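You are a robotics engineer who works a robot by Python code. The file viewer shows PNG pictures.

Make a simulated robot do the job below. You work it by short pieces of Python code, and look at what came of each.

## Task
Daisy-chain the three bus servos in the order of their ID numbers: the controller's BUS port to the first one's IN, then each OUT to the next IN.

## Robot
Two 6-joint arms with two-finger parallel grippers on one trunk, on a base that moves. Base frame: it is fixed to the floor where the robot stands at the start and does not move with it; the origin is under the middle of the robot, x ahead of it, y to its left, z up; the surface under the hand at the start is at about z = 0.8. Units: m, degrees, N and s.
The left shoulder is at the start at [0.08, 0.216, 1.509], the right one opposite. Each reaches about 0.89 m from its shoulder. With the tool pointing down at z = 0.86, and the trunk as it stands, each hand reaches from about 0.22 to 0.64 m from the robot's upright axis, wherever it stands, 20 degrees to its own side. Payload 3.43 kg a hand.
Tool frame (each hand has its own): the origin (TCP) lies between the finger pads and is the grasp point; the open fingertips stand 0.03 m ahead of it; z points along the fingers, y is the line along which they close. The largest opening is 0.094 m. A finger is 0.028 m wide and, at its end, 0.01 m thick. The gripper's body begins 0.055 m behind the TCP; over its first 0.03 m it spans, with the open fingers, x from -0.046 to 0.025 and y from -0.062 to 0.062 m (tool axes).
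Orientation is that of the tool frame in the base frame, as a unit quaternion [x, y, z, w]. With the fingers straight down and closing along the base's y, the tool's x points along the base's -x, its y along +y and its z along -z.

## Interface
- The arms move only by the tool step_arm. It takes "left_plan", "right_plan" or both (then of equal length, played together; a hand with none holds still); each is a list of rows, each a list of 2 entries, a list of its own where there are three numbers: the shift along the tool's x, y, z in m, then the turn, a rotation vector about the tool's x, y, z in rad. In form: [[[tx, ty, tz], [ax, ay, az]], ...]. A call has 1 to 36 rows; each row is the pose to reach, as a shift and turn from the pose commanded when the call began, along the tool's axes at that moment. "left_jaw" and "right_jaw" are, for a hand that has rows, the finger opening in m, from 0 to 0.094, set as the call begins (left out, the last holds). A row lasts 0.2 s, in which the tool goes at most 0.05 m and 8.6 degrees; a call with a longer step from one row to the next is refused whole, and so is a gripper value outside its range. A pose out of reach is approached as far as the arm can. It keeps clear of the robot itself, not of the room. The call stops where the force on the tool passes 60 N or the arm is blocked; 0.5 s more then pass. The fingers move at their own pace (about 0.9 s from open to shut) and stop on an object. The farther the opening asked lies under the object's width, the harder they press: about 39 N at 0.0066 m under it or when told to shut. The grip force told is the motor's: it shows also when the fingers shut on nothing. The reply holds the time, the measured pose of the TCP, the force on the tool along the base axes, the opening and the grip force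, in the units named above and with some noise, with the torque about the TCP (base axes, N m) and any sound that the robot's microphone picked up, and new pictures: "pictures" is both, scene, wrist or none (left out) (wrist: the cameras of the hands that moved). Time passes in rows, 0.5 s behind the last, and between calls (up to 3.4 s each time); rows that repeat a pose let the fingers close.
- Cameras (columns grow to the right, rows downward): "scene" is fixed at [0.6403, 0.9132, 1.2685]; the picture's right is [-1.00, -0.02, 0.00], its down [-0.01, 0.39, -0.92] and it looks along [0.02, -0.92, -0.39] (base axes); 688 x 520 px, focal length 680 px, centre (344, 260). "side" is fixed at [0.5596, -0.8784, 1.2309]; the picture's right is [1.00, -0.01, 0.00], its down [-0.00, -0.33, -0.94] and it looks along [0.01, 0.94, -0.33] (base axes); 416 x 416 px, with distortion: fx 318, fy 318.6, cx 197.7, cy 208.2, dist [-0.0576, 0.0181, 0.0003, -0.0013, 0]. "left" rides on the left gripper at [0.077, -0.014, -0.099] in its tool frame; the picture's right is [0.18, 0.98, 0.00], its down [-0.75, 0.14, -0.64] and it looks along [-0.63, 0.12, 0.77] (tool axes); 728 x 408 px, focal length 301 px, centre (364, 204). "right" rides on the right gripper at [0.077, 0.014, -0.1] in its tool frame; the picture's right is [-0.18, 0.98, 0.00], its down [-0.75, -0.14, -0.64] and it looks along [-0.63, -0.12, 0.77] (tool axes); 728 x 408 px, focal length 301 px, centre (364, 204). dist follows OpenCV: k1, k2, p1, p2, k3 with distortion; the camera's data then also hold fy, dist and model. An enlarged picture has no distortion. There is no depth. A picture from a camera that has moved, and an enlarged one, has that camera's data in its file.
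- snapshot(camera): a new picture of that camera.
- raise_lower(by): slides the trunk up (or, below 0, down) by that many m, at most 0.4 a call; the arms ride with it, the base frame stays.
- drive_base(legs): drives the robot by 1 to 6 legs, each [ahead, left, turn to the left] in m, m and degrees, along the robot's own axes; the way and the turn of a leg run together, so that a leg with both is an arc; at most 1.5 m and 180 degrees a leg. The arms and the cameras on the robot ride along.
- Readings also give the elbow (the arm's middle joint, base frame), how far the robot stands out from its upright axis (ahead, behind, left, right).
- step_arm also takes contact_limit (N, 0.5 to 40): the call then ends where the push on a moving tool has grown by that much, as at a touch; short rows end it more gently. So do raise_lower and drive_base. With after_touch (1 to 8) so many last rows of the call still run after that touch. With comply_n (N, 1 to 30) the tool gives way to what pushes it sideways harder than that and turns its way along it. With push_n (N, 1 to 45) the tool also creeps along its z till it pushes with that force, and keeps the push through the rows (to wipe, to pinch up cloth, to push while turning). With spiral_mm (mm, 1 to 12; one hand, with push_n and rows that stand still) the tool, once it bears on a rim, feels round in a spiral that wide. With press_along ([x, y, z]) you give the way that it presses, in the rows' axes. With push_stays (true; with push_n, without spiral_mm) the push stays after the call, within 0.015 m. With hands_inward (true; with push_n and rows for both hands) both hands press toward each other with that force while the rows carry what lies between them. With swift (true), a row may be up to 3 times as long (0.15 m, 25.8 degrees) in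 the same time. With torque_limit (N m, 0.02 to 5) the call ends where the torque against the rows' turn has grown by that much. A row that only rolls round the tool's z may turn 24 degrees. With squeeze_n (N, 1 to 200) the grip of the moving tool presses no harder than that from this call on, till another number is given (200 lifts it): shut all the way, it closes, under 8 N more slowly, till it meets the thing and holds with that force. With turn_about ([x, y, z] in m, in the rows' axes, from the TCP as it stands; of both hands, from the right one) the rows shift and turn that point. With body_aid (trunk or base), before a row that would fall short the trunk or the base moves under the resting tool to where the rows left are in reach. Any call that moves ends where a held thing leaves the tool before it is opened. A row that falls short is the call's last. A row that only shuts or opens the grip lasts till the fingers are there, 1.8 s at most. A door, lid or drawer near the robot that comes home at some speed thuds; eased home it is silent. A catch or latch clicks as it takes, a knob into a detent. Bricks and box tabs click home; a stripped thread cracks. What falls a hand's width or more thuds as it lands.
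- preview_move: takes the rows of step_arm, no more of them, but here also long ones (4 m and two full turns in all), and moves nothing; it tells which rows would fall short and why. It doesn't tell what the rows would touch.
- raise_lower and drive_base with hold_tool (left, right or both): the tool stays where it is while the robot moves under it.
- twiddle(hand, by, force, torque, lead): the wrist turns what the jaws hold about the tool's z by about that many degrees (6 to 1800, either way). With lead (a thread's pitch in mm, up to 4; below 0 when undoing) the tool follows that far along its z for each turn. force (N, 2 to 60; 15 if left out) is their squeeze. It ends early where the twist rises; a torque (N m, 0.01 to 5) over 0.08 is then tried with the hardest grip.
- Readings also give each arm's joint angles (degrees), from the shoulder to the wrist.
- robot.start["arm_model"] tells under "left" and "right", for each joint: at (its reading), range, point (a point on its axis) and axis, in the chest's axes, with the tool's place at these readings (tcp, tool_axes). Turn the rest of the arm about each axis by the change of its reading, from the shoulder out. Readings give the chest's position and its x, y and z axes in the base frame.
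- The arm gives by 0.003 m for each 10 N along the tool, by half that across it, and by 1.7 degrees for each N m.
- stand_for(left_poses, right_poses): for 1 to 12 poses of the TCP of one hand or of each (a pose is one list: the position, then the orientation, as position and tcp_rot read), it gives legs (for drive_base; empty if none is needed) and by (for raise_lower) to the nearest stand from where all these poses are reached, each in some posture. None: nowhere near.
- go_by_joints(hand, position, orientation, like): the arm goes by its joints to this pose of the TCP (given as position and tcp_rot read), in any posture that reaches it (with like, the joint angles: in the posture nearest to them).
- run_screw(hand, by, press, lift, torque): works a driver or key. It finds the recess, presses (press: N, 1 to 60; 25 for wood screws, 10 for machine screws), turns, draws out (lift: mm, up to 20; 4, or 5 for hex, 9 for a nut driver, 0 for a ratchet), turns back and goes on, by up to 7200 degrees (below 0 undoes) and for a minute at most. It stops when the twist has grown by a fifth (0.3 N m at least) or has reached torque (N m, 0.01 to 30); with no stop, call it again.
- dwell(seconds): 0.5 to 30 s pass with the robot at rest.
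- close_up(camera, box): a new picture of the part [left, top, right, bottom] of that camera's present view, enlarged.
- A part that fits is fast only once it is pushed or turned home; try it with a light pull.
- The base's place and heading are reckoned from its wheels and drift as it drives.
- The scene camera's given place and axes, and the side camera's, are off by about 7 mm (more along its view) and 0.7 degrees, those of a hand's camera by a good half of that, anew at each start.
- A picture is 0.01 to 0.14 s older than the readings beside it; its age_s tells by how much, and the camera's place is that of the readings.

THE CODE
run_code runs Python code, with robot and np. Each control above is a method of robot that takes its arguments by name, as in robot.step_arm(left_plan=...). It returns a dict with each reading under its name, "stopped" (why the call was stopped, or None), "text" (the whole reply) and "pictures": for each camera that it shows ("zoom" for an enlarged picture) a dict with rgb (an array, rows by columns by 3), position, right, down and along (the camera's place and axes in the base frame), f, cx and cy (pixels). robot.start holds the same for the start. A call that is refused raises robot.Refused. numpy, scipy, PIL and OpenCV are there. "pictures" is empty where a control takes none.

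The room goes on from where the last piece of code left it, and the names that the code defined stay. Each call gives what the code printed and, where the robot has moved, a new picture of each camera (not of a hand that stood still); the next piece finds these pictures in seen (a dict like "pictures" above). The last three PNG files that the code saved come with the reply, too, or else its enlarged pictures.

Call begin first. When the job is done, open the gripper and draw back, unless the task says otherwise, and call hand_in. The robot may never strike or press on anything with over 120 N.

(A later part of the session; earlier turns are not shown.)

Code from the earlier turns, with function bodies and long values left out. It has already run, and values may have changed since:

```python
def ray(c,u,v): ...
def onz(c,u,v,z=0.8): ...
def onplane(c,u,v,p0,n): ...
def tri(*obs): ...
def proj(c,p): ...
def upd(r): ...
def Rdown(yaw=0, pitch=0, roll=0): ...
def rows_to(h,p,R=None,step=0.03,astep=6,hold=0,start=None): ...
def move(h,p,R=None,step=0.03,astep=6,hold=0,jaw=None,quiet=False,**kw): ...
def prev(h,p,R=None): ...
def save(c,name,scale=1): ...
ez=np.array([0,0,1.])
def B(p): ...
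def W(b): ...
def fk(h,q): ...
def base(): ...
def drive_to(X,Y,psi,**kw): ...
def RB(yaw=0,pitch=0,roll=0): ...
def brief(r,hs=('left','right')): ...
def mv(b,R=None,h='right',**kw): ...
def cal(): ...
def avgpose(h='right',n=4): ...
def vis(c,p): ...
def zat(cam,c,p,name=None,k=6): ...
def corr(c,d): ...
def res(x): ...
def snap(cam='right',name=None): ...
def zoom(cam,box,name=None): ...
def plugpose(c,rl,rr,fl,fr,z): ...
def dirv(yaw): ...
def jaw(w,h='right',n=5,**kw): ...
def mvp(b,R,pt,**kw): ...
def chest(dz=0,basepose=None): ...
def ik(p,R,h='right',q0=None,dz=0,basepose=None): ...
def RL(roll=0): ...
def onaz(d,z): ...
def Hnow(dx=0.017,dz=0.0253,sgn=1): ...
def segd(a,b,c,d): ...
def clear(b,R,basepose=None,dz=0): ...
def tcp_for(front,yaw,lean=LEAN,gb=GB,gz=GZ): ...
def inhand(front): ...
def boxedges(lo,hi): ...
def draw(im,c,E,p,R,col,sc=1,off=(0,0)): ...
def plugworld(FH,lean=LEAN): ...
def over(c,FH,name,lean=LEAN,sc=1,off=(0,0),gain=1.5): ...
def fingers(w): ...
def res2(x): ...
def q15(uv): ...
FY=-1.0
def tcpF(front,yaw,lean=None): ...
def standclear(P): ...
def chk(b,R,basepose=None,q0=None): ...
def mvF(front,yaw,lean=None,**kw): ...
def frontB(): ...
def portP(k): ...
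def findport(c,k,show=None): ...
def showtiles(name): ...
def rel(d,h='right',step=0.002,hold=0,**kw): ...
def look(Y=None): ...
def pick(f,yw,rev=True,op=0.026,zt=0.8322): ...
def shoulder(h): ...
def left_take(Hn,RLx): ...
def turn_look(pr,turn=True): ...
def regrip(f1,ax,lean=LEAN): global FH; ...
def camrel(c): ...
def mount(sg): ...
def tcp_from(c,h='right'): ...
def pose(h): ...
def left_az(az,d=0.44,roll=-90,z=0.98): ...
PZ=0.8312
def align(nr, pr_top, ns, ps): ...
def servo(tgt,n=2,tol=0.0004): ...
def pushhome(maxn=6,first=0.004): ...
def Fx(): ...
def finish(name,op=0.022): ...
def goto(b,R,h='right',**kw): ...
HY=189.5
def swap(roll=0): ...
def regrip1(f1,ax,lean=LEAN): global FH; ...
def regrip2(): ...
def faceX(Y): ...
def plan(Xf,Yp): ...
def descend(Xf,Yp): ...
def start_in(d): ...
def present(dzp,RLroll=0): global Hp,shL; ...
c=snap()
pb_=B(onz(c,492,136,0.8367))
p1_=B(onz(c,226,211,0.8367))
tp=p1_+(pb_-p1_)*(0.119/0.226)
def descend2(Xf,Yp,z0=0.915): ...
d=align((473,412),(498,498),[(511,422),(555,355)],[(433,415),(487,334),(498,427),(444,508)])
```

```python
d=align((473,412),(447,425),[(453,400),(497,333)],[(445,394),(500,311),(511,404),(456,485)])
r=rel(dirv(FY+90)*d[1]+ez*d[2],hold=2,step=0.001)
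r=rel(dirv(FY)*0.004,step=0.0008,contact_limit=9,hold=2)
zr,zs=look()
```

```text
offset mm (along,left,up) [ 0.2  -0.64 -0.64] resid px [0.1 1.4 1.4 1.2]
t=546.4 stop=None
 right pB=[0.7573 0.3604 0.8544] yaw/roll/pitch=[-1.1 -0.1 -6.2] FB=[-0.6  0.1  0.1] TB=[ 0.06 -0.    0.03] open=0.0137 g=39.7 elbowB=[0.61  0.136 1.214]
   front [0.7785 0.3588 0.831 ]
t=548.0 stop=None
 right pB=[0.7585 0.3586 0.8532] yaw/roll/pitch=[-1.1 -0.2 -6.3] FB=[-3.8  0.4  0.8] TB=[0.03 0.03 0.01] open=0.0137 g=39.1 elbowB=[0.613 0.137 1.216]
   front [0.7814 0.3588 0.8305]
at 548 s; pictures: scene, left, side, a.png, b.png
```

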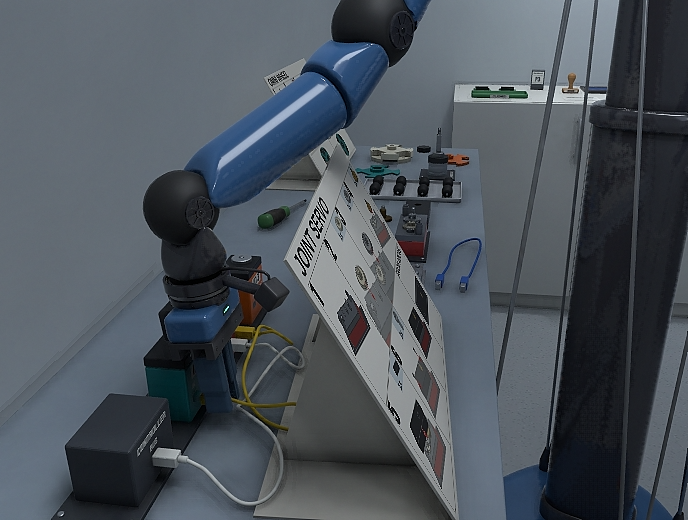

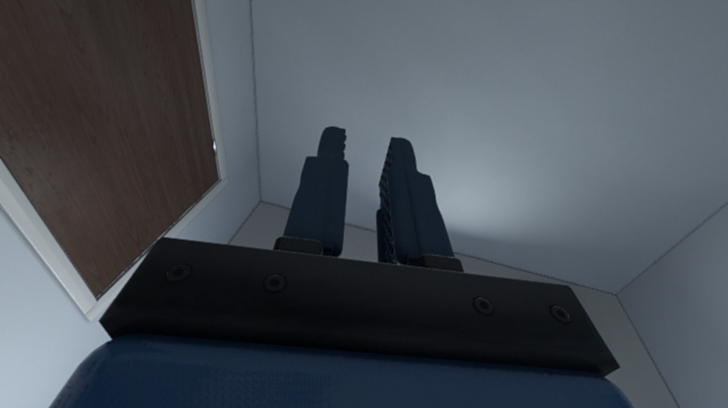

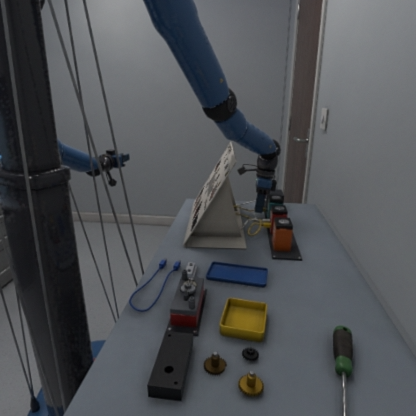

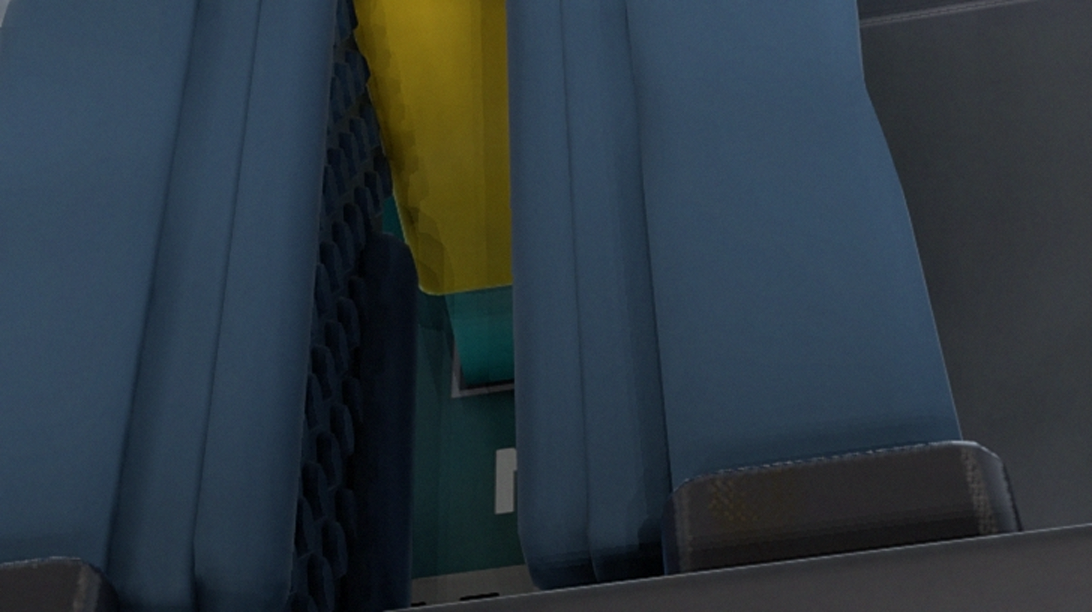

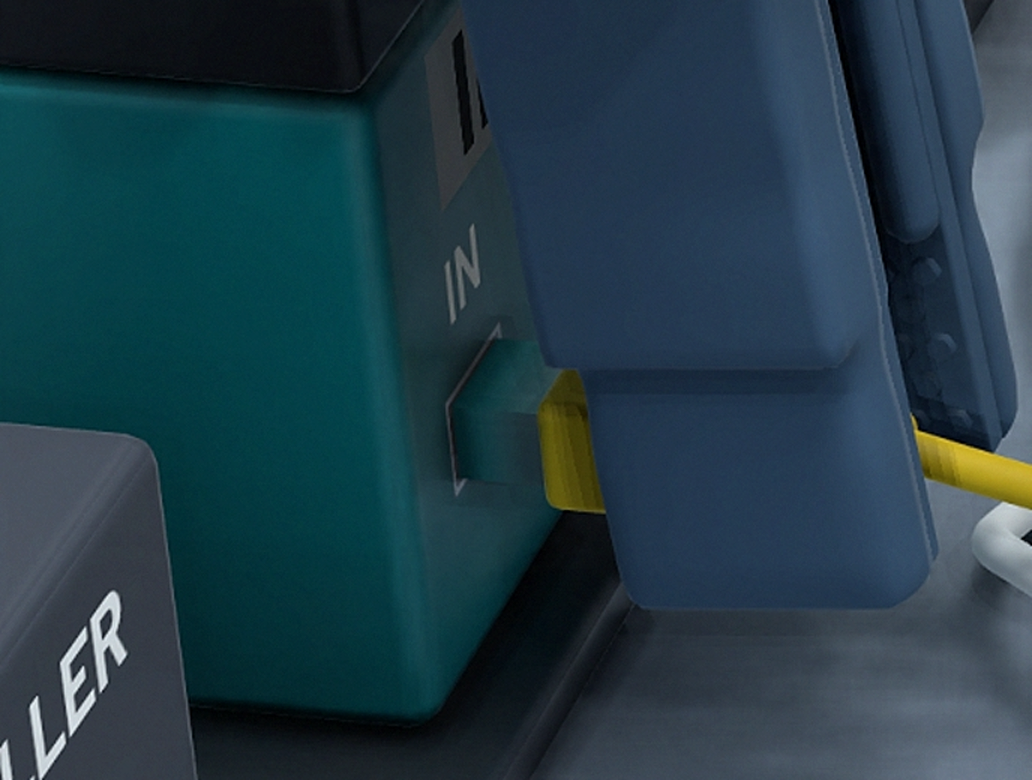

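```python
r=pushhome()
zr,zs=look()
if 'snap' in r['text']:
    finish('2IN',op=0.022)
    r=drive_to(0.25,-0.16,68)
    s=snap('scene'); zs=zat('scene',s,W([0.76,0.35,0.835]),'c.png',k=3.5)
```

```text
t=549.6 stop=None
 right pB=[0.7631 0.3587 0.8537] yaw/roll/pitch=[-0.9 -0.  -6.3] FB=[-5.1  2.   1.9] TB=[0.01 0.06 0.07] open=0.0137 g=39.4 elbowB=[0.617 0.138 1.218]
   front [0.7846 0.3572 0.8314]
t=550.8 stop=None
 right pB=[0.7625 0.359  0.854 ] yaw/roll/pitch=[-1.1 -0.2 -6.5] FB=[-7.9  0.7  1.5] TB=[-0.    0.08 -0.01] open=0.0137 g=38.7 elbowB=[0.619 0.14  1.223]
   front [0.7859 0.3596 0.8302]
t=552.0 stop=None
 right pB=[0.7634 0.3588 0.853 ] yaw/roll/pitch=[-1.1 -0.2 -6.7] FB=[-10.4  -0.    3.3] TB=[-0.01  0.1   0.01] open=0.0137 g=38.9 elbowB=[0.621 0.144 1.226]
   front [0.7856 0.3589 0.8317]
t=553.2 stop=None
 right pB=[0.768  0.3577 0.8544] yaw/roll/pitch=[-1.1 -0.2 -6.7] FB=[-7.6  0.1  1.4] TB=[ 0.01  0.11 -0.03] open=0.0137 g=39.3 elbowB=[0.625 0.143 1.226]
 ! heard: snap
   front [0.7906 0.358  0.8313]
t=554.6 stop=None
 right pB=[0.7681 0.3576 0.8545] yaw/roll/pitch=[-1.  -0.3 -6.8] FB=[-13.1   0.9   2.1] TB=[0.03 0.21 0.06] open=0.0137 g=39.6 elbowB=[0.627 0.149 1.229]
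   front [0.7895 0.3581 0.8318]
t=555.9 stop=None
 right pB=[0.768  0.3576 0.8544] yaw/roll/pitch=[-0.9 -0.2 -6.5] FB=[-6.6  0.2  0.9] TB=[0.01 0.07 0.06] open=0.0137 g=39.3 elbowB=[0.627 0.146 1.223]
   front [0.7904 0.3586 0.8307]
t=557.9 stop=None
 right pB=[0.7679 0.3578 0.8542] yaw/roll/pitch=[-1.2 -0.2 -6.2] FB=[ 0.  -0.8  1.1] TB=[-0.06 -0.02  0.01] open=0.0137 g=38.7 elbowB=[0.624 0.143 1.222]
   front [0.79   0.3589 0.8305]
t=558.9 stop=None
 right pB=[0.7679 0.3578 0.8542] yaw/roll/pitch=[-1.2 -0.3 -6.2] FB=[ 2.4 -2.2 -0.9] TB=[-0.07 -0.03 -0.03] open=0.0137 g=39.4 elbowB=[0.619 0.144 1.22 ]
   front [0.7899 0.359  0.8306]
pull 2.4 N, moved 0.0004
t=560.0 stop=None
 right pB=[0.7679 0.3578 0.8542] yaw/roll/pitch=[-1.3 -0.3 -6.1] FB=[-0.5 -2.9  0.9] TB=[-0.03 -0.01 -0.06] open=0.0137 g=39.3 elbowB=[0.62  0.145 1.222]
   front [0.7899 0.359  0.8306]
t=561.4 stop=None
 right pB=[0.768  0.3596 0.8528] yaw/roll/pitch=[-1.3 -0.3 -6.1] FB=[0.6 0.2 0.9] TB=[0.01 0.03 0.02] open=0.0218 g=0.0 elbowB=[0.62  0.144 1.221]
t=562.8 stop=None
 right pB=[0.7643 0.358  0.8772] yaw/roll/pitch=[-0.7 -0.2 -7.9] FB=[-0.1 -0.7  0.4] TB=[0.01 0.06 0.01] open=0.0218 g=0.0 elbowB=[0.612 0.13  1.21 ]
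t=564.1 stop=None
 right pB=[0.7626 0.3614 0.9169] yaw/roll/pitch=[ -1.2   0.4 -12. ] FB=[0.  0.  0.2] TB=[-0.01 -0.01 -0.01] open=0.0218 g=0.0 elbowB=[0.611 0.122 1.205]
t=565.7 stop=None
 right pB=[0.7745 0.3597 0.9791] yaw/roll/pitch=[-1.3  0.3 -7.8] FB=[-0.3  0.3  0. ] TB=[ 0.03 -0.01  0.01] open=0.0218 g=0.1 elbowB=[0.604 0.11  1.195]
drive None (array([ 0.2536, -0.1624]), np.float64(68.8))
at 568 s; pictures: scene, right, left, side, a.png, b.png, c.png
```

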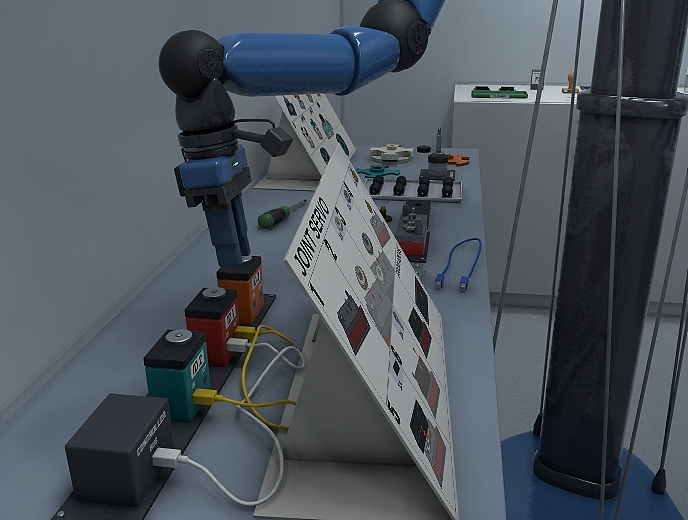

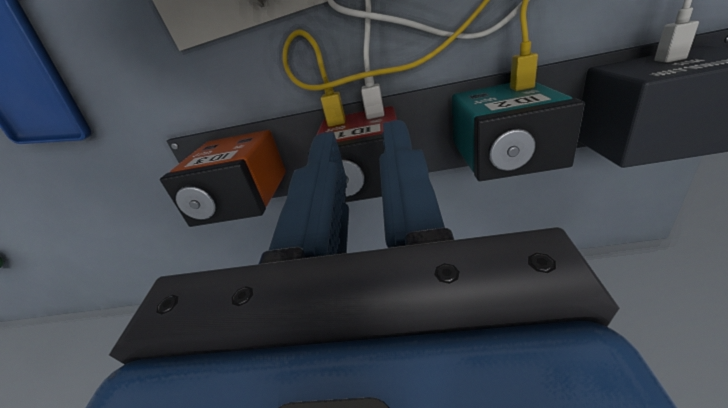

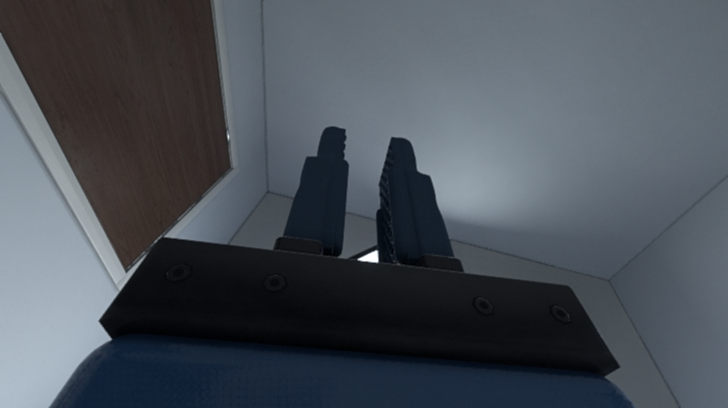

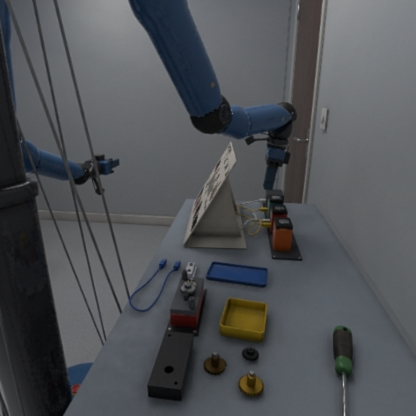

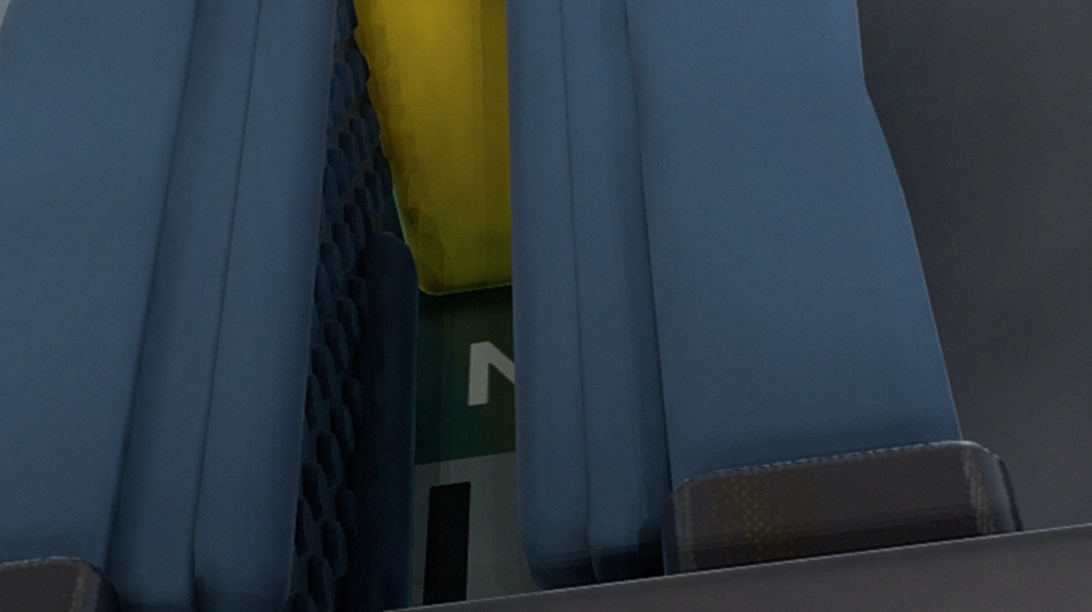

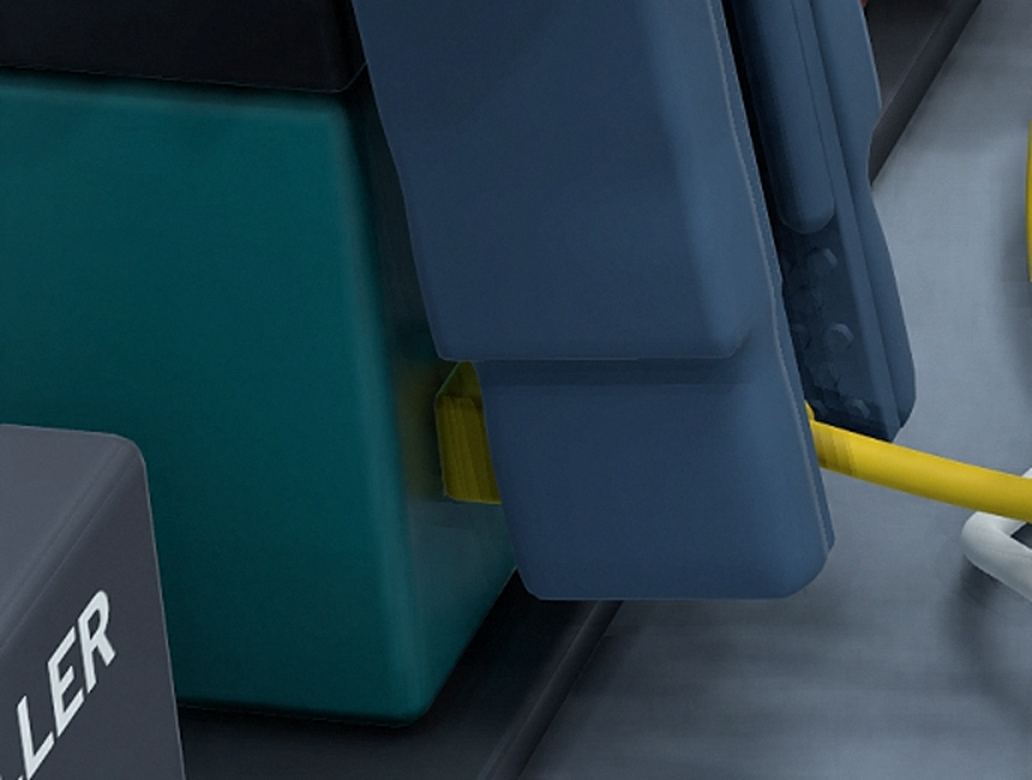

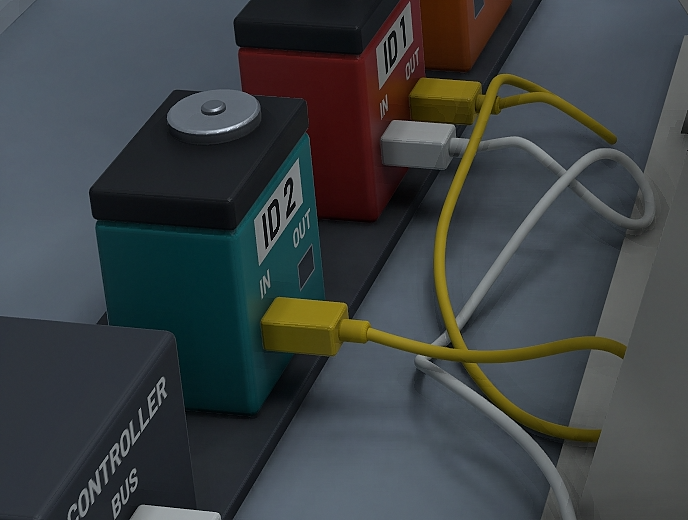

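```python
r=drive_to(0.247,-0.32,68); brief(r,('right',))
r=mv([0.76,-0.05,0.98],RB(20,0),step=0.025)
prev('right',W([0.53,-0.075,0.92]),RB(85))
r=mv([0.60,-0.07,0.96],RB(85,0),step=0.025,astep=8)
r=mv([0.525,-0.075,0.89],RB(85,0),astep=8,jaw=0.03,hold=2)
c=snap(); z=zat('right',c,W([0.505,-0.05,0.808]),'b.png',k=3)
```

```text
drive None (array([ 0.2473, -0.3134]), np.float64(69.0))
t=569.6 stop=None
 right pB=[0.7681 0.0771 0.9795] yaw/roll/pitch=[-1.   0.2 -7.8] FB=[ 0.5 -0.5  0.3] TB=[ 0.04 -0.04 -0.03] open=0.0218 g=0.2 elbowB=[ 0.596 -0.169  1.196]
t=571.2 stop=None
 right pB=[ 0.7576 -0.0503  0.9794] yaw/roll/pitch=[19.8 -0.1 -0. ] FB=[ 0.2 -0.2 -0.4] TB=[-0.    0.02  0.02] open=0.0218 g=0.1 elbowB=[ 0.525 -0.267  1.148]
every row is in reach
t=573.3 stop=None
 right pB=[ 0.598  -0.0696  0.958 ] yaw/roll/pitch=[85.1  0.2 -0. ] FB=[ 0.1 -0.7  0.3] TB=[-0.01 -0.   -0.02] open=0.0218 g=0.0 elbowB=[ 0.458 -0.357  1.144]
t=574.6 stop=None
 right pB=[ 0.5234 -0.0739  0.8885] yaw/roll/pitch=[85.1  0.2 -0. ] FB=[-0.3 -0.  -0.3] TB=[-0.01  0.03  0.06] open=0.0298 g=0.0 elbowB=[ 0.459 -0.384  1.148]
at 575 s; pictures: scene, right, left, side, b.png
```

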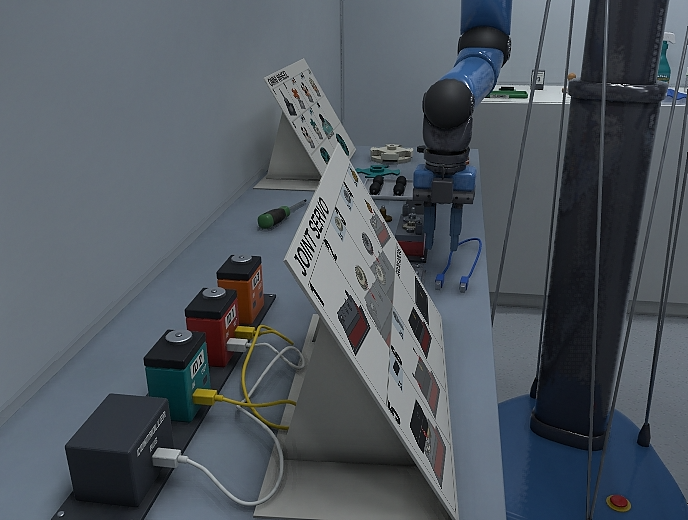

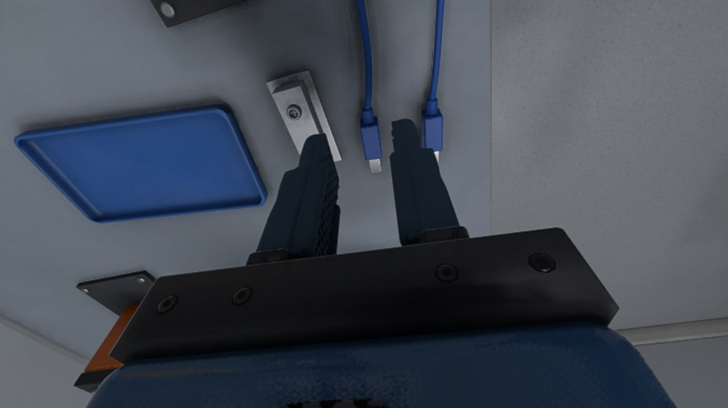

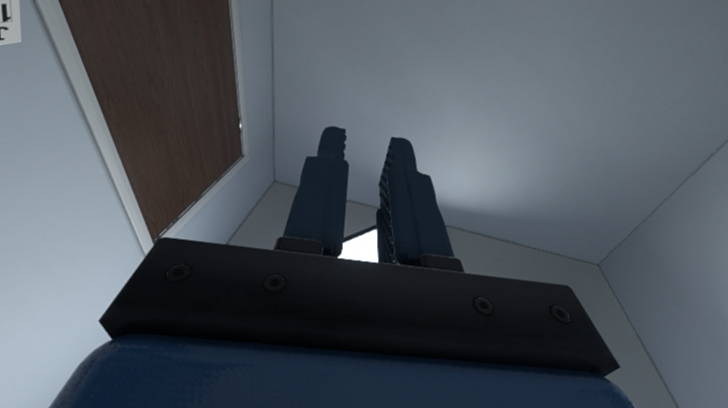

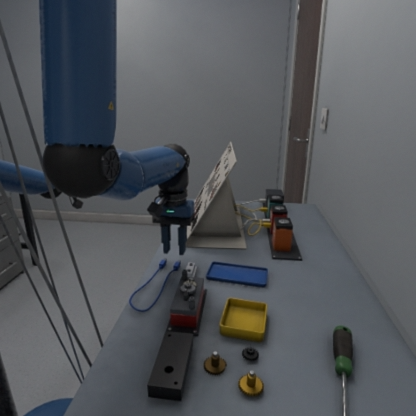

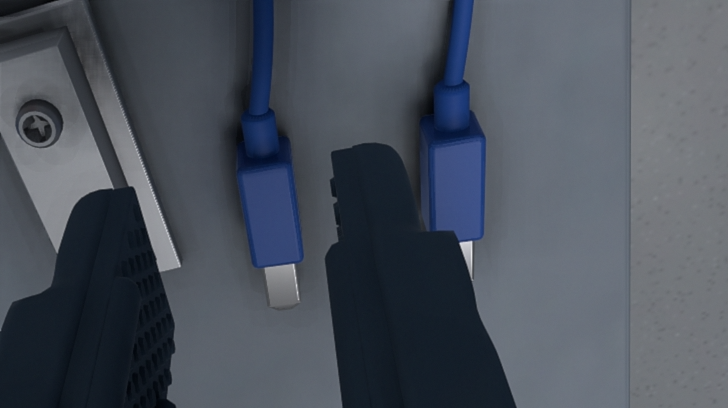

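```python
print('bracket',B(onz(z,181,266,0.803)),B(onz(z,125,130,0.803)))
f,yw=plugpose(z,(236,170),(293,163),(253,268),(303,262),0.8142)
fB,ywB=plugpose(z,(428,144),(486,137),(430,243),(483,239),0.8142)
zt=pick(f,yw,rev=False,op=0.021); dzp=zt-0.807
p=B(pose('right')[0])
r=mv([p[0]-0.005,p[1]+0.03,0.95],RB(yw),step=0.01,contact_limit=3)
r=mv([p[0]-0.005,p[1]+0.08,1.0],RB(yw),step=0.01,contact_limit=3)
```

```text
bracket [ 0.5502 -0.0433  0.803 ] [ 0.5509 -0.0787  0.803 ]
front [ 0.5264 -0.0439  0.8142] len 0.0239 w 0.0119 0.0113 yaw 82.0
front [ 0.4872 -0.0391  0.8142] len 0.0234 w 0.0117 0.0115 yaw 82.3
t=575.7 stop=None
 right pB=[ 0.5237 -0.0615  0.8509] yaw/roll/pitch=[82.   0.2  0.3] FB=[ 0.8  0.1 -0.4] TB=[ 0.01 -0.04  0.  ] open=0.0209 g=0.0 elbowB=[ 0.467 -0.363  1.146]
t=577.4 stop=None
 right pB=[ 0.525  -0.0599  0.8324] yaw/roll/pitch=[81.8 -0.3 -0. ] FB=[0.1 0.3 0.5] TB=[ 0.01 -0.04  0.  ] open=0.0209 g=0.1 elbowB=[ 0.47  -0.358  1.146]
t=579.2 stop=None
 right pB=[ 0.525  -0.0596  0.8323] yaw/roll/pitch=[81.8 -0.3 -0. ] FB=[0.1 1.  0.2] TB=[ 0.02 -0.02 -0.05] open=0.0112 g=26.5 elbowB=[ 0.47  -0.357  1.142]
t=580.2 stop=None
 right pB=[ 0.5238 -0.0611  0.8694] yaw/roll/pitch=[81.8 -0.3 -0. ] FB=[ 0.3 -0.3  0.5] TB=[-0.03  0.01  0.02] open=0.0112 g=27.4 elbowB=[ 0.469 -0.369  1.146]
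t=584.3 stop=None
 right pB=[ 0.5204 -0.0292  0.9487] yaw/roll/pitch=[82.3  0.3 -0. ] FB=[-0.7  0.1 -1.3] TB=[ 0.04 -0.01 -0.02] open=0.0112 g=27.6 elbowB=[ 0.472 -0.347  1.142]
t=588.2 stop=None
 right pB=[0.5177 0.0211 0.9987] yaw/roll/pitch=[81.7 -0.1 -0.1] FB=[ 0.6 -0.5  0.2] TB=[-0.   -0.05  0.02] open=0.0112 g=27.3 elbowB=[ 0.48  -0.29   1.143]
at 588 s; pictures: scene, right, left, side
```

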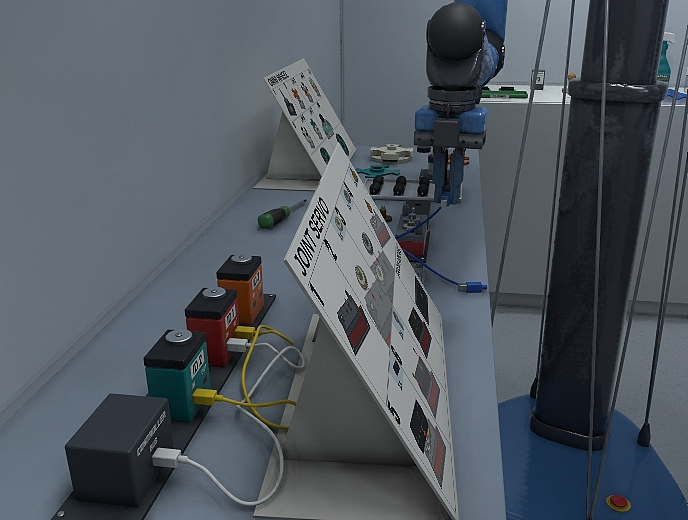

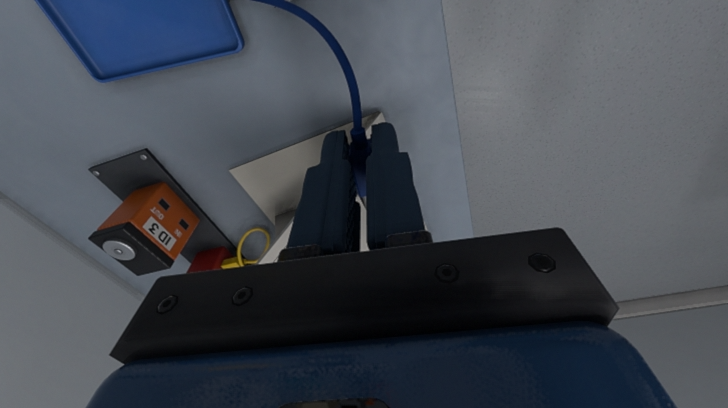

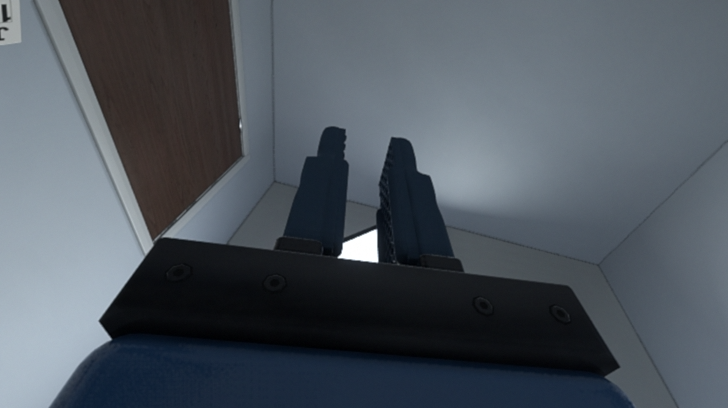

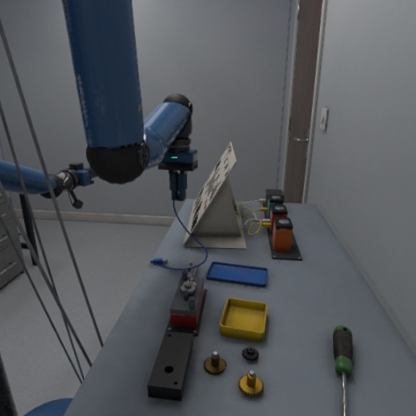

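```python
s=snap('side'); zat('side',s,W([0.53,-0.05,0.86]),'a.png',k=3)
r=mv([0.57,-0.03,1.0],RB(90),step=0.01,contact_limit=3)
r=mv([0.66,-0.06,1.0],RB(105),step=0.01,contact_limit=3,hold=2)
s=snap('side'); zat('side',s,W([0.58,-0.05,0.86]),'b.png',k=3)
```

```text
t=591.4 stop=None
 right pB=[ 0.5697 -0.0304  0.9973] yaw/roll/pitch=[89.7  0.3  0.1] FB=[ 0.1 -0.8  0.2] TB=[-0.01  0.03  0.01] open=0.0112 g=26.7 elbowB=[ 0.47  -0.331  1.14 ]
t=595.8 stop=None
 right pB=[ 0.6596 -0.0584  1.0014] yaw/roll/pitch=[104.9  -0.2  -0. ] FB=[-0.5 -0.6  0.1] TB=[ 0.03 -0.01 -0.01] open=0.0112 g=27.3 elbowB=[ 0.477 -0.312  1.14 ]
at 596 s; pictures: scene, right, side, a.png, b.png
```

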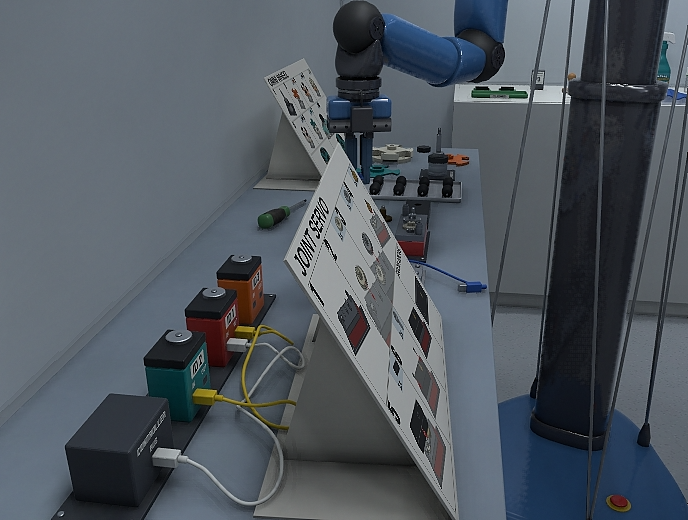

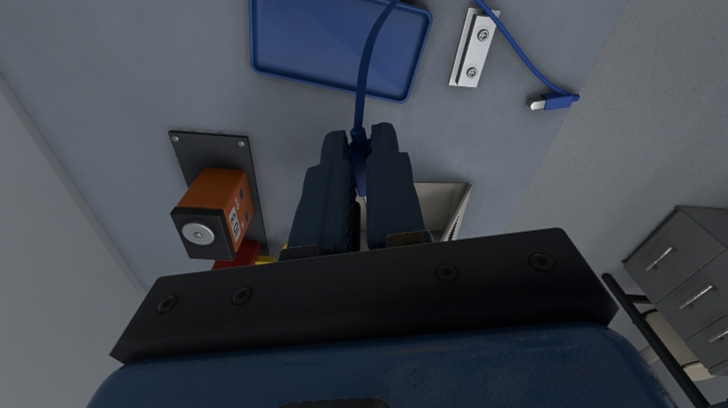

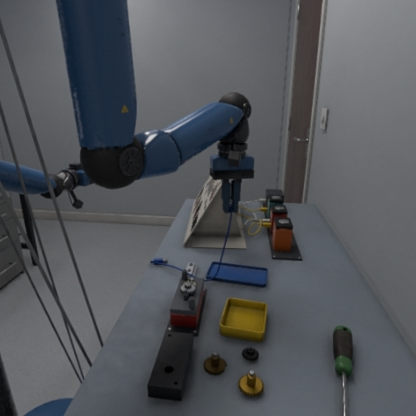

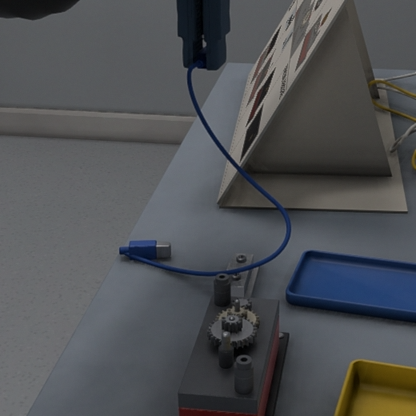

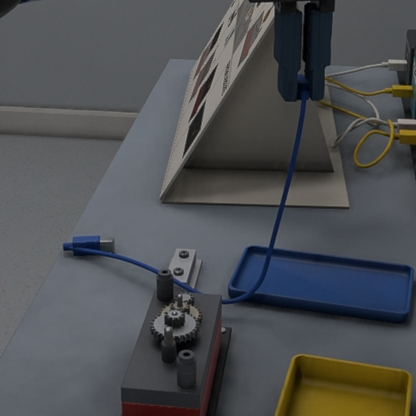

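```python
shL=shoulder('left')*[1,1,0]; Hp=onaz(0.545,0.98); print('H',Hp)
r=mv([0.66,-0.065,1.005],RB(150),step=0.01,astep=5)
r=left_az(HY-180,d=0.45,roll=0)
r=goto(Hp-dirv(HY)*0.017+[0,0,dzp],RB(HY),step=0.01,astep=5)
Hn=Hnow(0.017,dzp,-1); print(Hn)
r=goto(Hn+dirv(HY)*0.055,RL(0),h='left',jaw=0.02,astep=8)
r=mv(Hn+dirv(HY)*0.034,RL(0),h='left',step=0.003,contact_limit=3,hold=1)
cl=snap('left'); zat('left',cl,W(Hn),'b.png',k=3)
s=snap('side'); zat('side',s,W(Hn),'c.png',k=6); zat('side',s,W([0.58,-0.05,0.86]),'a.png',k=3)
```

```text
H [ 0.6097 -0.0755  0.98  ]
t=598.3 stop=None
 right pB=[ 0.6595 -0.066   1.0059] yaw/roll/pitch=[150.1  -0.   -0.1] FB=[-0.2 -0.6 -0.8] TB=[ 0.03 -0.01 -0.01] open=0.0112 g=26.9 elbowB=[ 0.476 -0.318  1.14 ]
t=604.2 stop=None
 left pB=[ 0.5168 -0.0912  0.9803] yaw/roll/pitch=[ 9.8  0.1 90.3] FB=[-1.1  0.5 -0.2] TB=[0.02 0.   0.  ] open=0.0198 g=0.0 elbowB=[ 0.043 -0.17   1.142]
t=606.6 stop=None
 right pB=[ 0.624  -0.0724  1.0024] yaw/roll/pitch=[-170.3    0.1    0.1] FB=[-0.9 -0.2  0.1] TB=[ 0.02 -0.04  0.  ] open=0.0112 g=26.7 elbowB=[ 0.464 -0.34   1.142]
[ 0.6081 -0.0736  0.9781]
t=607.7 stop=None
 left pB=[ 0.5558 -0.0836  0.9797] yaw/roll/pitch=[ 9.4  0.  89.7] FB=[ 0.1 -0.4  0.5] TB=[-0.03  0.04  0.  ] open=0.0198 g=0.0 elbowB=[ 0.082 -0.162  1.142]
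t=609.6 stop=None
 left pB=[ 0.5744 -0.0783  0.9784] yaw/roll/pitch=[ 9.3 -0.  90.3] FB=[ 0.3 -0.4 -0.2] TB=[0.02 0.01 0.04] open=0.0198 g=0.1 elbowB=[ 0.103 -0.161  1.141]
at 610 s; pictures: scene, right, left, side, b.png, c.png, a.png
```

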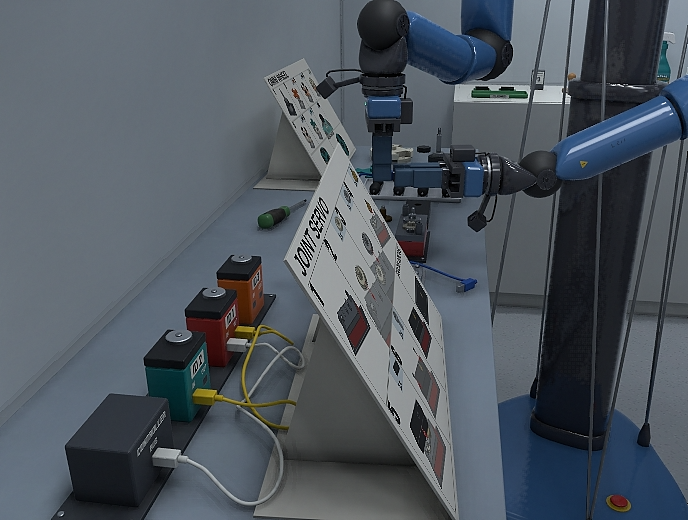

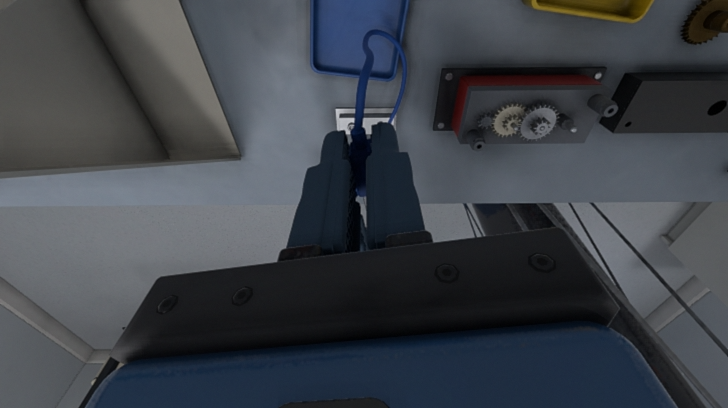

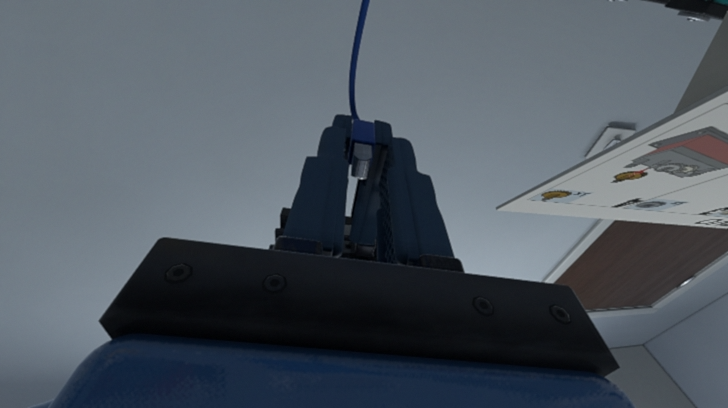

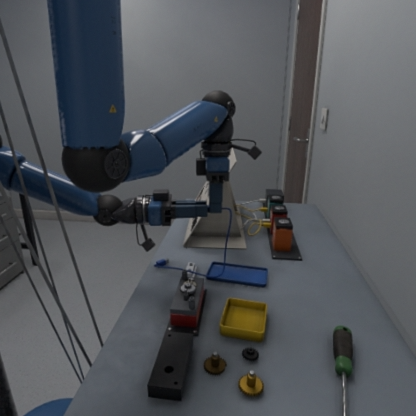

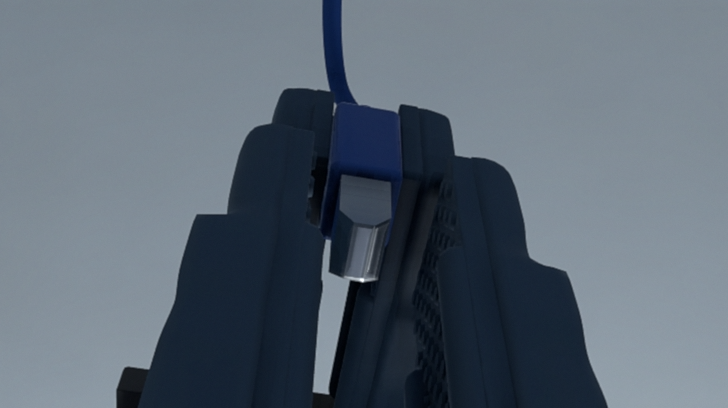

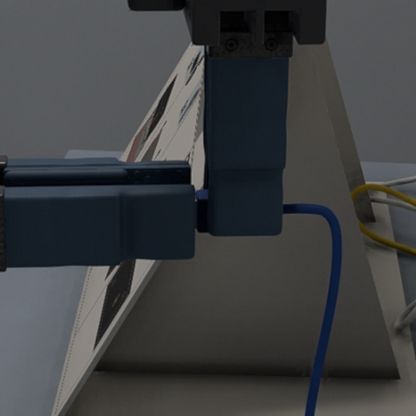

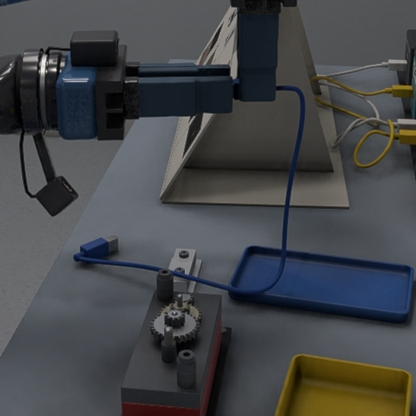

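```python
import inspect
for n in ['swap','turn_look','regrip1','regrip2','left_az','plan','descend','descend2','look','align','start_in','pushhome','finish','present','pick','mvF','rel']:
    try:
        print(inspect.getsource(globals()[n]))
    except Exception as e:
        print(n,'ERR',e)
print(brief())
```

```text
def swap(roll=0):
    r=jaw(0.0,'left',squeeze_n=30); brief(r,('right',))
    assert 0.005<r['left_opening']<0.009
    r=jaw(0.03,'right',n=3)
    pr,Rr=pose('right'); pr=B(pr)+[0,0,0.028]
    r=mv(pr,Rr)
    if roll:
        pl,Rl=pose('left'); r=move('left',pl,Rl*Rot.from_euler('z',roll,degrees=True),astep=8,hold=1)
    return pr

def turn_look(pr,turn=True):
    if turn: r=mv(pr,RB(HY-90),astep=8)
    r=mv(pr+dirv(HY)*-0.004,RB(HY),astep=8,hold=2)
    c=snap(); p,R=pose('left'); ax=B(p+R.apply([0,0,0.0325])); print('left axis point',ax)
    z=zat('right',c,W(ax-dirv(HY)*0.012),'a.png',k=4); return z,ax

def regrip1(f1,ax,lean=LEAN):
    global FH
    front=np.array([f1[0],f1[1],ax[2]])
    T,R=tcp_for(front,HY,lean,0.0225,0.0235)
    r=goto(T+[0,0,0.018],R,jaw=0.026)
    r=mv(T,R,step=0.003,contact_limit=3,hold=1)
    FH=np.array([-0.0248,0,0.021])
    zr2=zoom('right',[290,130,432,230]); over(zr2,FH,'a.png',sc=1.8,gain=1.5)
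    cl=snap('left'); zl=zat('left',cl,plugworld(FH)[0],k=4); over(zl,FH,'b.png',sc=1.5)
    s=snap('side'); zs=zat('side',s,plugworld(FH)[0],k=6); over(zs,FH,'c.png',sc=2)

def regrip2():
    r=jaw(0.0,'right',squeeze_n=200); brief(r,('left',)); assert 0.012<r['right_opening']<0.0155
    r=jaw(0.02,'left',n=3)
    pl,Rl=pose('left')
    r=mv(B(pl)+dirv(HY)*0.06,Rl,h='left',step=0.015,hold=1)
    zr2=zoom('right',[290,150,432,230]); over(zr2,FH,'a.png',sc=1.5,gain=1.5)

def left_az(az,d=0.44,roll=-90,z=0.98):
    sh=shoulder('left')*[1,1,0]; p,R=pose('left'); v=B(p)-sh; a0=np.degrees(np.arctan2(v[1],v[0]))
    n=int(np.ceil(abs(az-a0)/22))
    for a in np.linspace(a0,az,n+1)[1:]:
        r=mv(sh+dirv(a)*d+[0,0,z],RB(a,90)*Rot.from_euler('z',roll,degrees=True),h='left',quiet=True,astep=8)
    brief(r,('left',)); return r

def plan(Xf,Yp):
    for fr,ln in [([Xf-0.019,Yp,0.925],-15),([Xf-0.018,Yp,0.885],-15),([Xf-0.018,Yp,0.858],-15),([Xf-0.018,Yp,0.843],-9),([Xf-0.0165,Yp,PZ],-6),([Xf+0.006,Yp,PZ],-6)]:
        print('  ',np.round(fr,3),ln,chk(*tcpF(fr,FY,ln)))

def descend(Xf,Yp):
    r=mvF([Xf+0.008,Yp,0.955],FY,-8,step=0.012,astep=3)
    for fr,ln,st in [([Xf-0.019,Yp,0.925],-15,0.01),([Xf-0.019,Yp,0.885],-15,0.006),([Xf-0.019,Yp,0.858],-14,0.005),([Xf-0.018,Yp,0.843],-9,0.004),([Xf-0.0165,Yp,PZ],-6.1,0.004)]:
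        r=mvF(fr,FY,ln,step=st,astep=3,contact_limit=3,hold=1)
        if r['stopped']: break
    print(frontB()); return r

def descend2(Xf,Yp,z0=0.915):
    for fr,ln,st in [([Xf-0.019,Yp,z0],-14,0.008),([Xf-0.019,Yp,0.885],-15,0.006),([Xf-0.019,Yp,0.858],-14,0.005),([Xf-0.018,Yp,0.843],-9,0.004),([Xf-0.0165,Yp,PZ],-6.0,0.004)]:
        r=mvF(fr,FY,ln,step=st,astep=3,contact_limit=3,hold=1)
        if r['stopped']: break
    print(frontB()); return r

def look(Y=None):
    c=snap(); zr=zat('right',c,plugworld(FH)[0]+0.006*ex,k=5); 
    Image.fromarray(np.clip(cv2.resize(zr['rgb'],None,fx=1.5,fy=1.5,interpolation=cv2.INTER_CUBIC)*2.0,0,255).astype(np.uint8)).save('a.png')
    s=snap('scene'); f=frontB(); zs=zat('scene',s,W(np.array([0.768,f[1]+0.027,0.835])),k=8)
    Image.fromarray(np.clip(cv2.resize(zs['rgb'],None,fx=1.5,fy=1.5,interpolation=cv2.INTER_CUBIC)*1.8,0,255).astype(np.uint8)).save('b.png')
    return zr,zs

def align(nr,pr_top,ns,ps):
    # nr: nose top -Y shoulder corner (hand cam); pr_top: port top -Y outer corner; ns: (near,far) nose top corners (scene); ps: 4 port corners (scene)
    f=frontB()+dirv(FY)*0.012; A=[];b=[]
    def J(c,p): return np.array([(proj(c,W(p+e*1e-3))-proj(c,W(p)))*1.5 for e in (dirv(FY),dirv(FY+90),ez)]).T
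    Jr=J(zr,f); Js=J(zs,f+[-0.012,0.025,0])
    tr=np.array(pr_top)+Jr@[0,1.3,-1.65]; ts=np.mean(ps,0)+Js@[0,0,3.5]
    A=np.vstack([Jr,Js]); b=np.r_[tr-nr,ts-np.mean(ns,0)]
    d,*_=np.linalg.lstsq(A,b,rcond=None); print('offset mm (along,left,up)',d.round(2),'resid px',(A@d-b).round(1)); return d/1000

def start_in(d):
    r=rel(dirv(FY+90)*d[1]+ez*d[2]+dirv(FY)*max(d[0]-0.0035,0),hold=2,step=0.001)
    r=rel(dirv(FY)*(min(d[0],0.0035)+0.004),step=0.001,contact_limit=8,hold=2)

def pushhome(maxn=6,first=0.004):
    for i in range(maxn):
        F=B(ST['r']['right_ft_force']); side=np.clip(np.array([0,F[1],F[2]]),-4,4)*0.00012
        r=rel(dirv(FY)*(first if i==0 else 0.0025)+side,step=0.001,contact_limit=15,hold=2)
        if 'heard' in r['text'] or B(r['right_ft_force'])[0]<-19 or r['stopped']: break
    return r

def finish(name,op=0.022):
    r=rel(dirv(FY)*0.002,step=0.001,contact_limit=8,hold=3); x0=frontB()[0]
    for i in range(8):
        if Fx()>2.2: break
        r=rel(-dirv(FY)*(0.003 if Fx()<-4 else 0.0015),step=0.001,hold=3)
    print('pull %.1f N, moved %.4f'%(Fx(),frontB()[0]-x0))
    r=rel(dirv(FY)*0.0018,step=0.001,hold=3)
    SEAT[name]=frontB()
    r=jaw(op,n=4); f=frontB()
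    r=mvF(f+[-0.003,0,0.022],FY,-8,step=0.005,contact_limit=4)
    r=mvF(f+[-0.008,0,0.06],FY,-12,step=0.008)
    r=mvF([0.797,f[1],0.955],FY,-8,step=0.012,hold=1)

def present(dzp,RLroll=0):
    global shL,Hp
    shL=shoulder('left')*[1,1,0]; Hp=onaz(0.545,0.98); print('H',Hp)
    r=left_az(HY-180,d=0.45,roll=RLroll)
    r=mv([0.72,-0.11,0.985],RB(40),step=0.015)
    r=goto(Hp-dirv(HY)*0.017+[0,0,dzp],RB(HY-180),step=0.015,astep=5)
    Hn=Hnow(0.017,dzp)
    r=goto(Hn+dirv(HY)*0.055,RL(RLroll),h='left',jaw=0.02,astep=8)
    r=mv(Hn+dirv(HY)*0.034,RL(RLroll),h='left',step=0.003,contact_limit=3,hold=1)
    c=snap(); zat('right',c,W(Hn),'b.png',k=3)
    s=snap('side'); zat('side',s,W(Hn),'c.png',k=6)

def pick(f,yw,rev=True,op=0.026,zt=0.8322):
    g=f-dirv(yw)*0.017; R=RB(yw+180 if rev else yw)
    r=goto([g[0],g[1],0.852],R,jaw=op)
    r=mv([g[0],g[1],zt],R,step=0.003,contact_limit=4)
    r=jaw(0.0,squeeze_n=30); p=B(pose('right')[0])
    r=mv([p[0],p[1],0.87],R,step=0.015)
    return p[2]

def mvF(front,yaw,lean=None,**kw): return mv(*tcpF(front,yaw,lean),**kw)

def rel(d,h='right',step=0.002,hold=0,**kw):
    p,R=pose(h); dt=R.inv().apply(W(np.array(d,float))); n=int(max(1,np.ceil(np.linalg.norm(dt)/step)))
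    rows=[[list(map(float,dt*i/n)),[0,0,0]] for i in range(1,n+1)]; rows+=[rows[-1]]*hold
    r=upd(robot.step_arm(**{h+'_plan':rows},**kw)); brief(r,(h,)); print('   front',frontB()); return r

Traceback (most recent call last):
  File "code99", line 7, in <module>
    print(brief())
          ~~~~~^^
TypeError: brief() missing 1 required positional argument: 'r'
at 610 s; pictures: none, as the robot has not moved
```

```python
r=rel(dirv(HY)*0.0007,h='left',hold=1)
pl,Rl=pose('left'); Hn_=B(pl+Rl.apply([0,0,0.03]))
c=snap(); zat('right',c,W(Hn_),'b.png',k=3)
s=snap('side'); zat('side',s,W(Hn_),'c.png',k=6)
print(B(pose('right')[0]),B(pl))
```

```text
t=610.1 stop=None
 left pB=[ 0.5734 -0.0791  0.9775] yaw/roll/pitch=[ 9.4 -0.  90.3] FB=[-0.1  0.8 -0.6] TB=[ 0.02  0.   -0.02] open=0.0198 g=0.0 elbowB=[ 0.101 -0.16   1.144]
   front [ 0.6011 -0.0748  0.9826]
[ 0.6249 -0.0708  1.0036] [ 0.5717 -0.0784  0.9781]
at 610 s; pictures: scene, side, b.png, c.png
```

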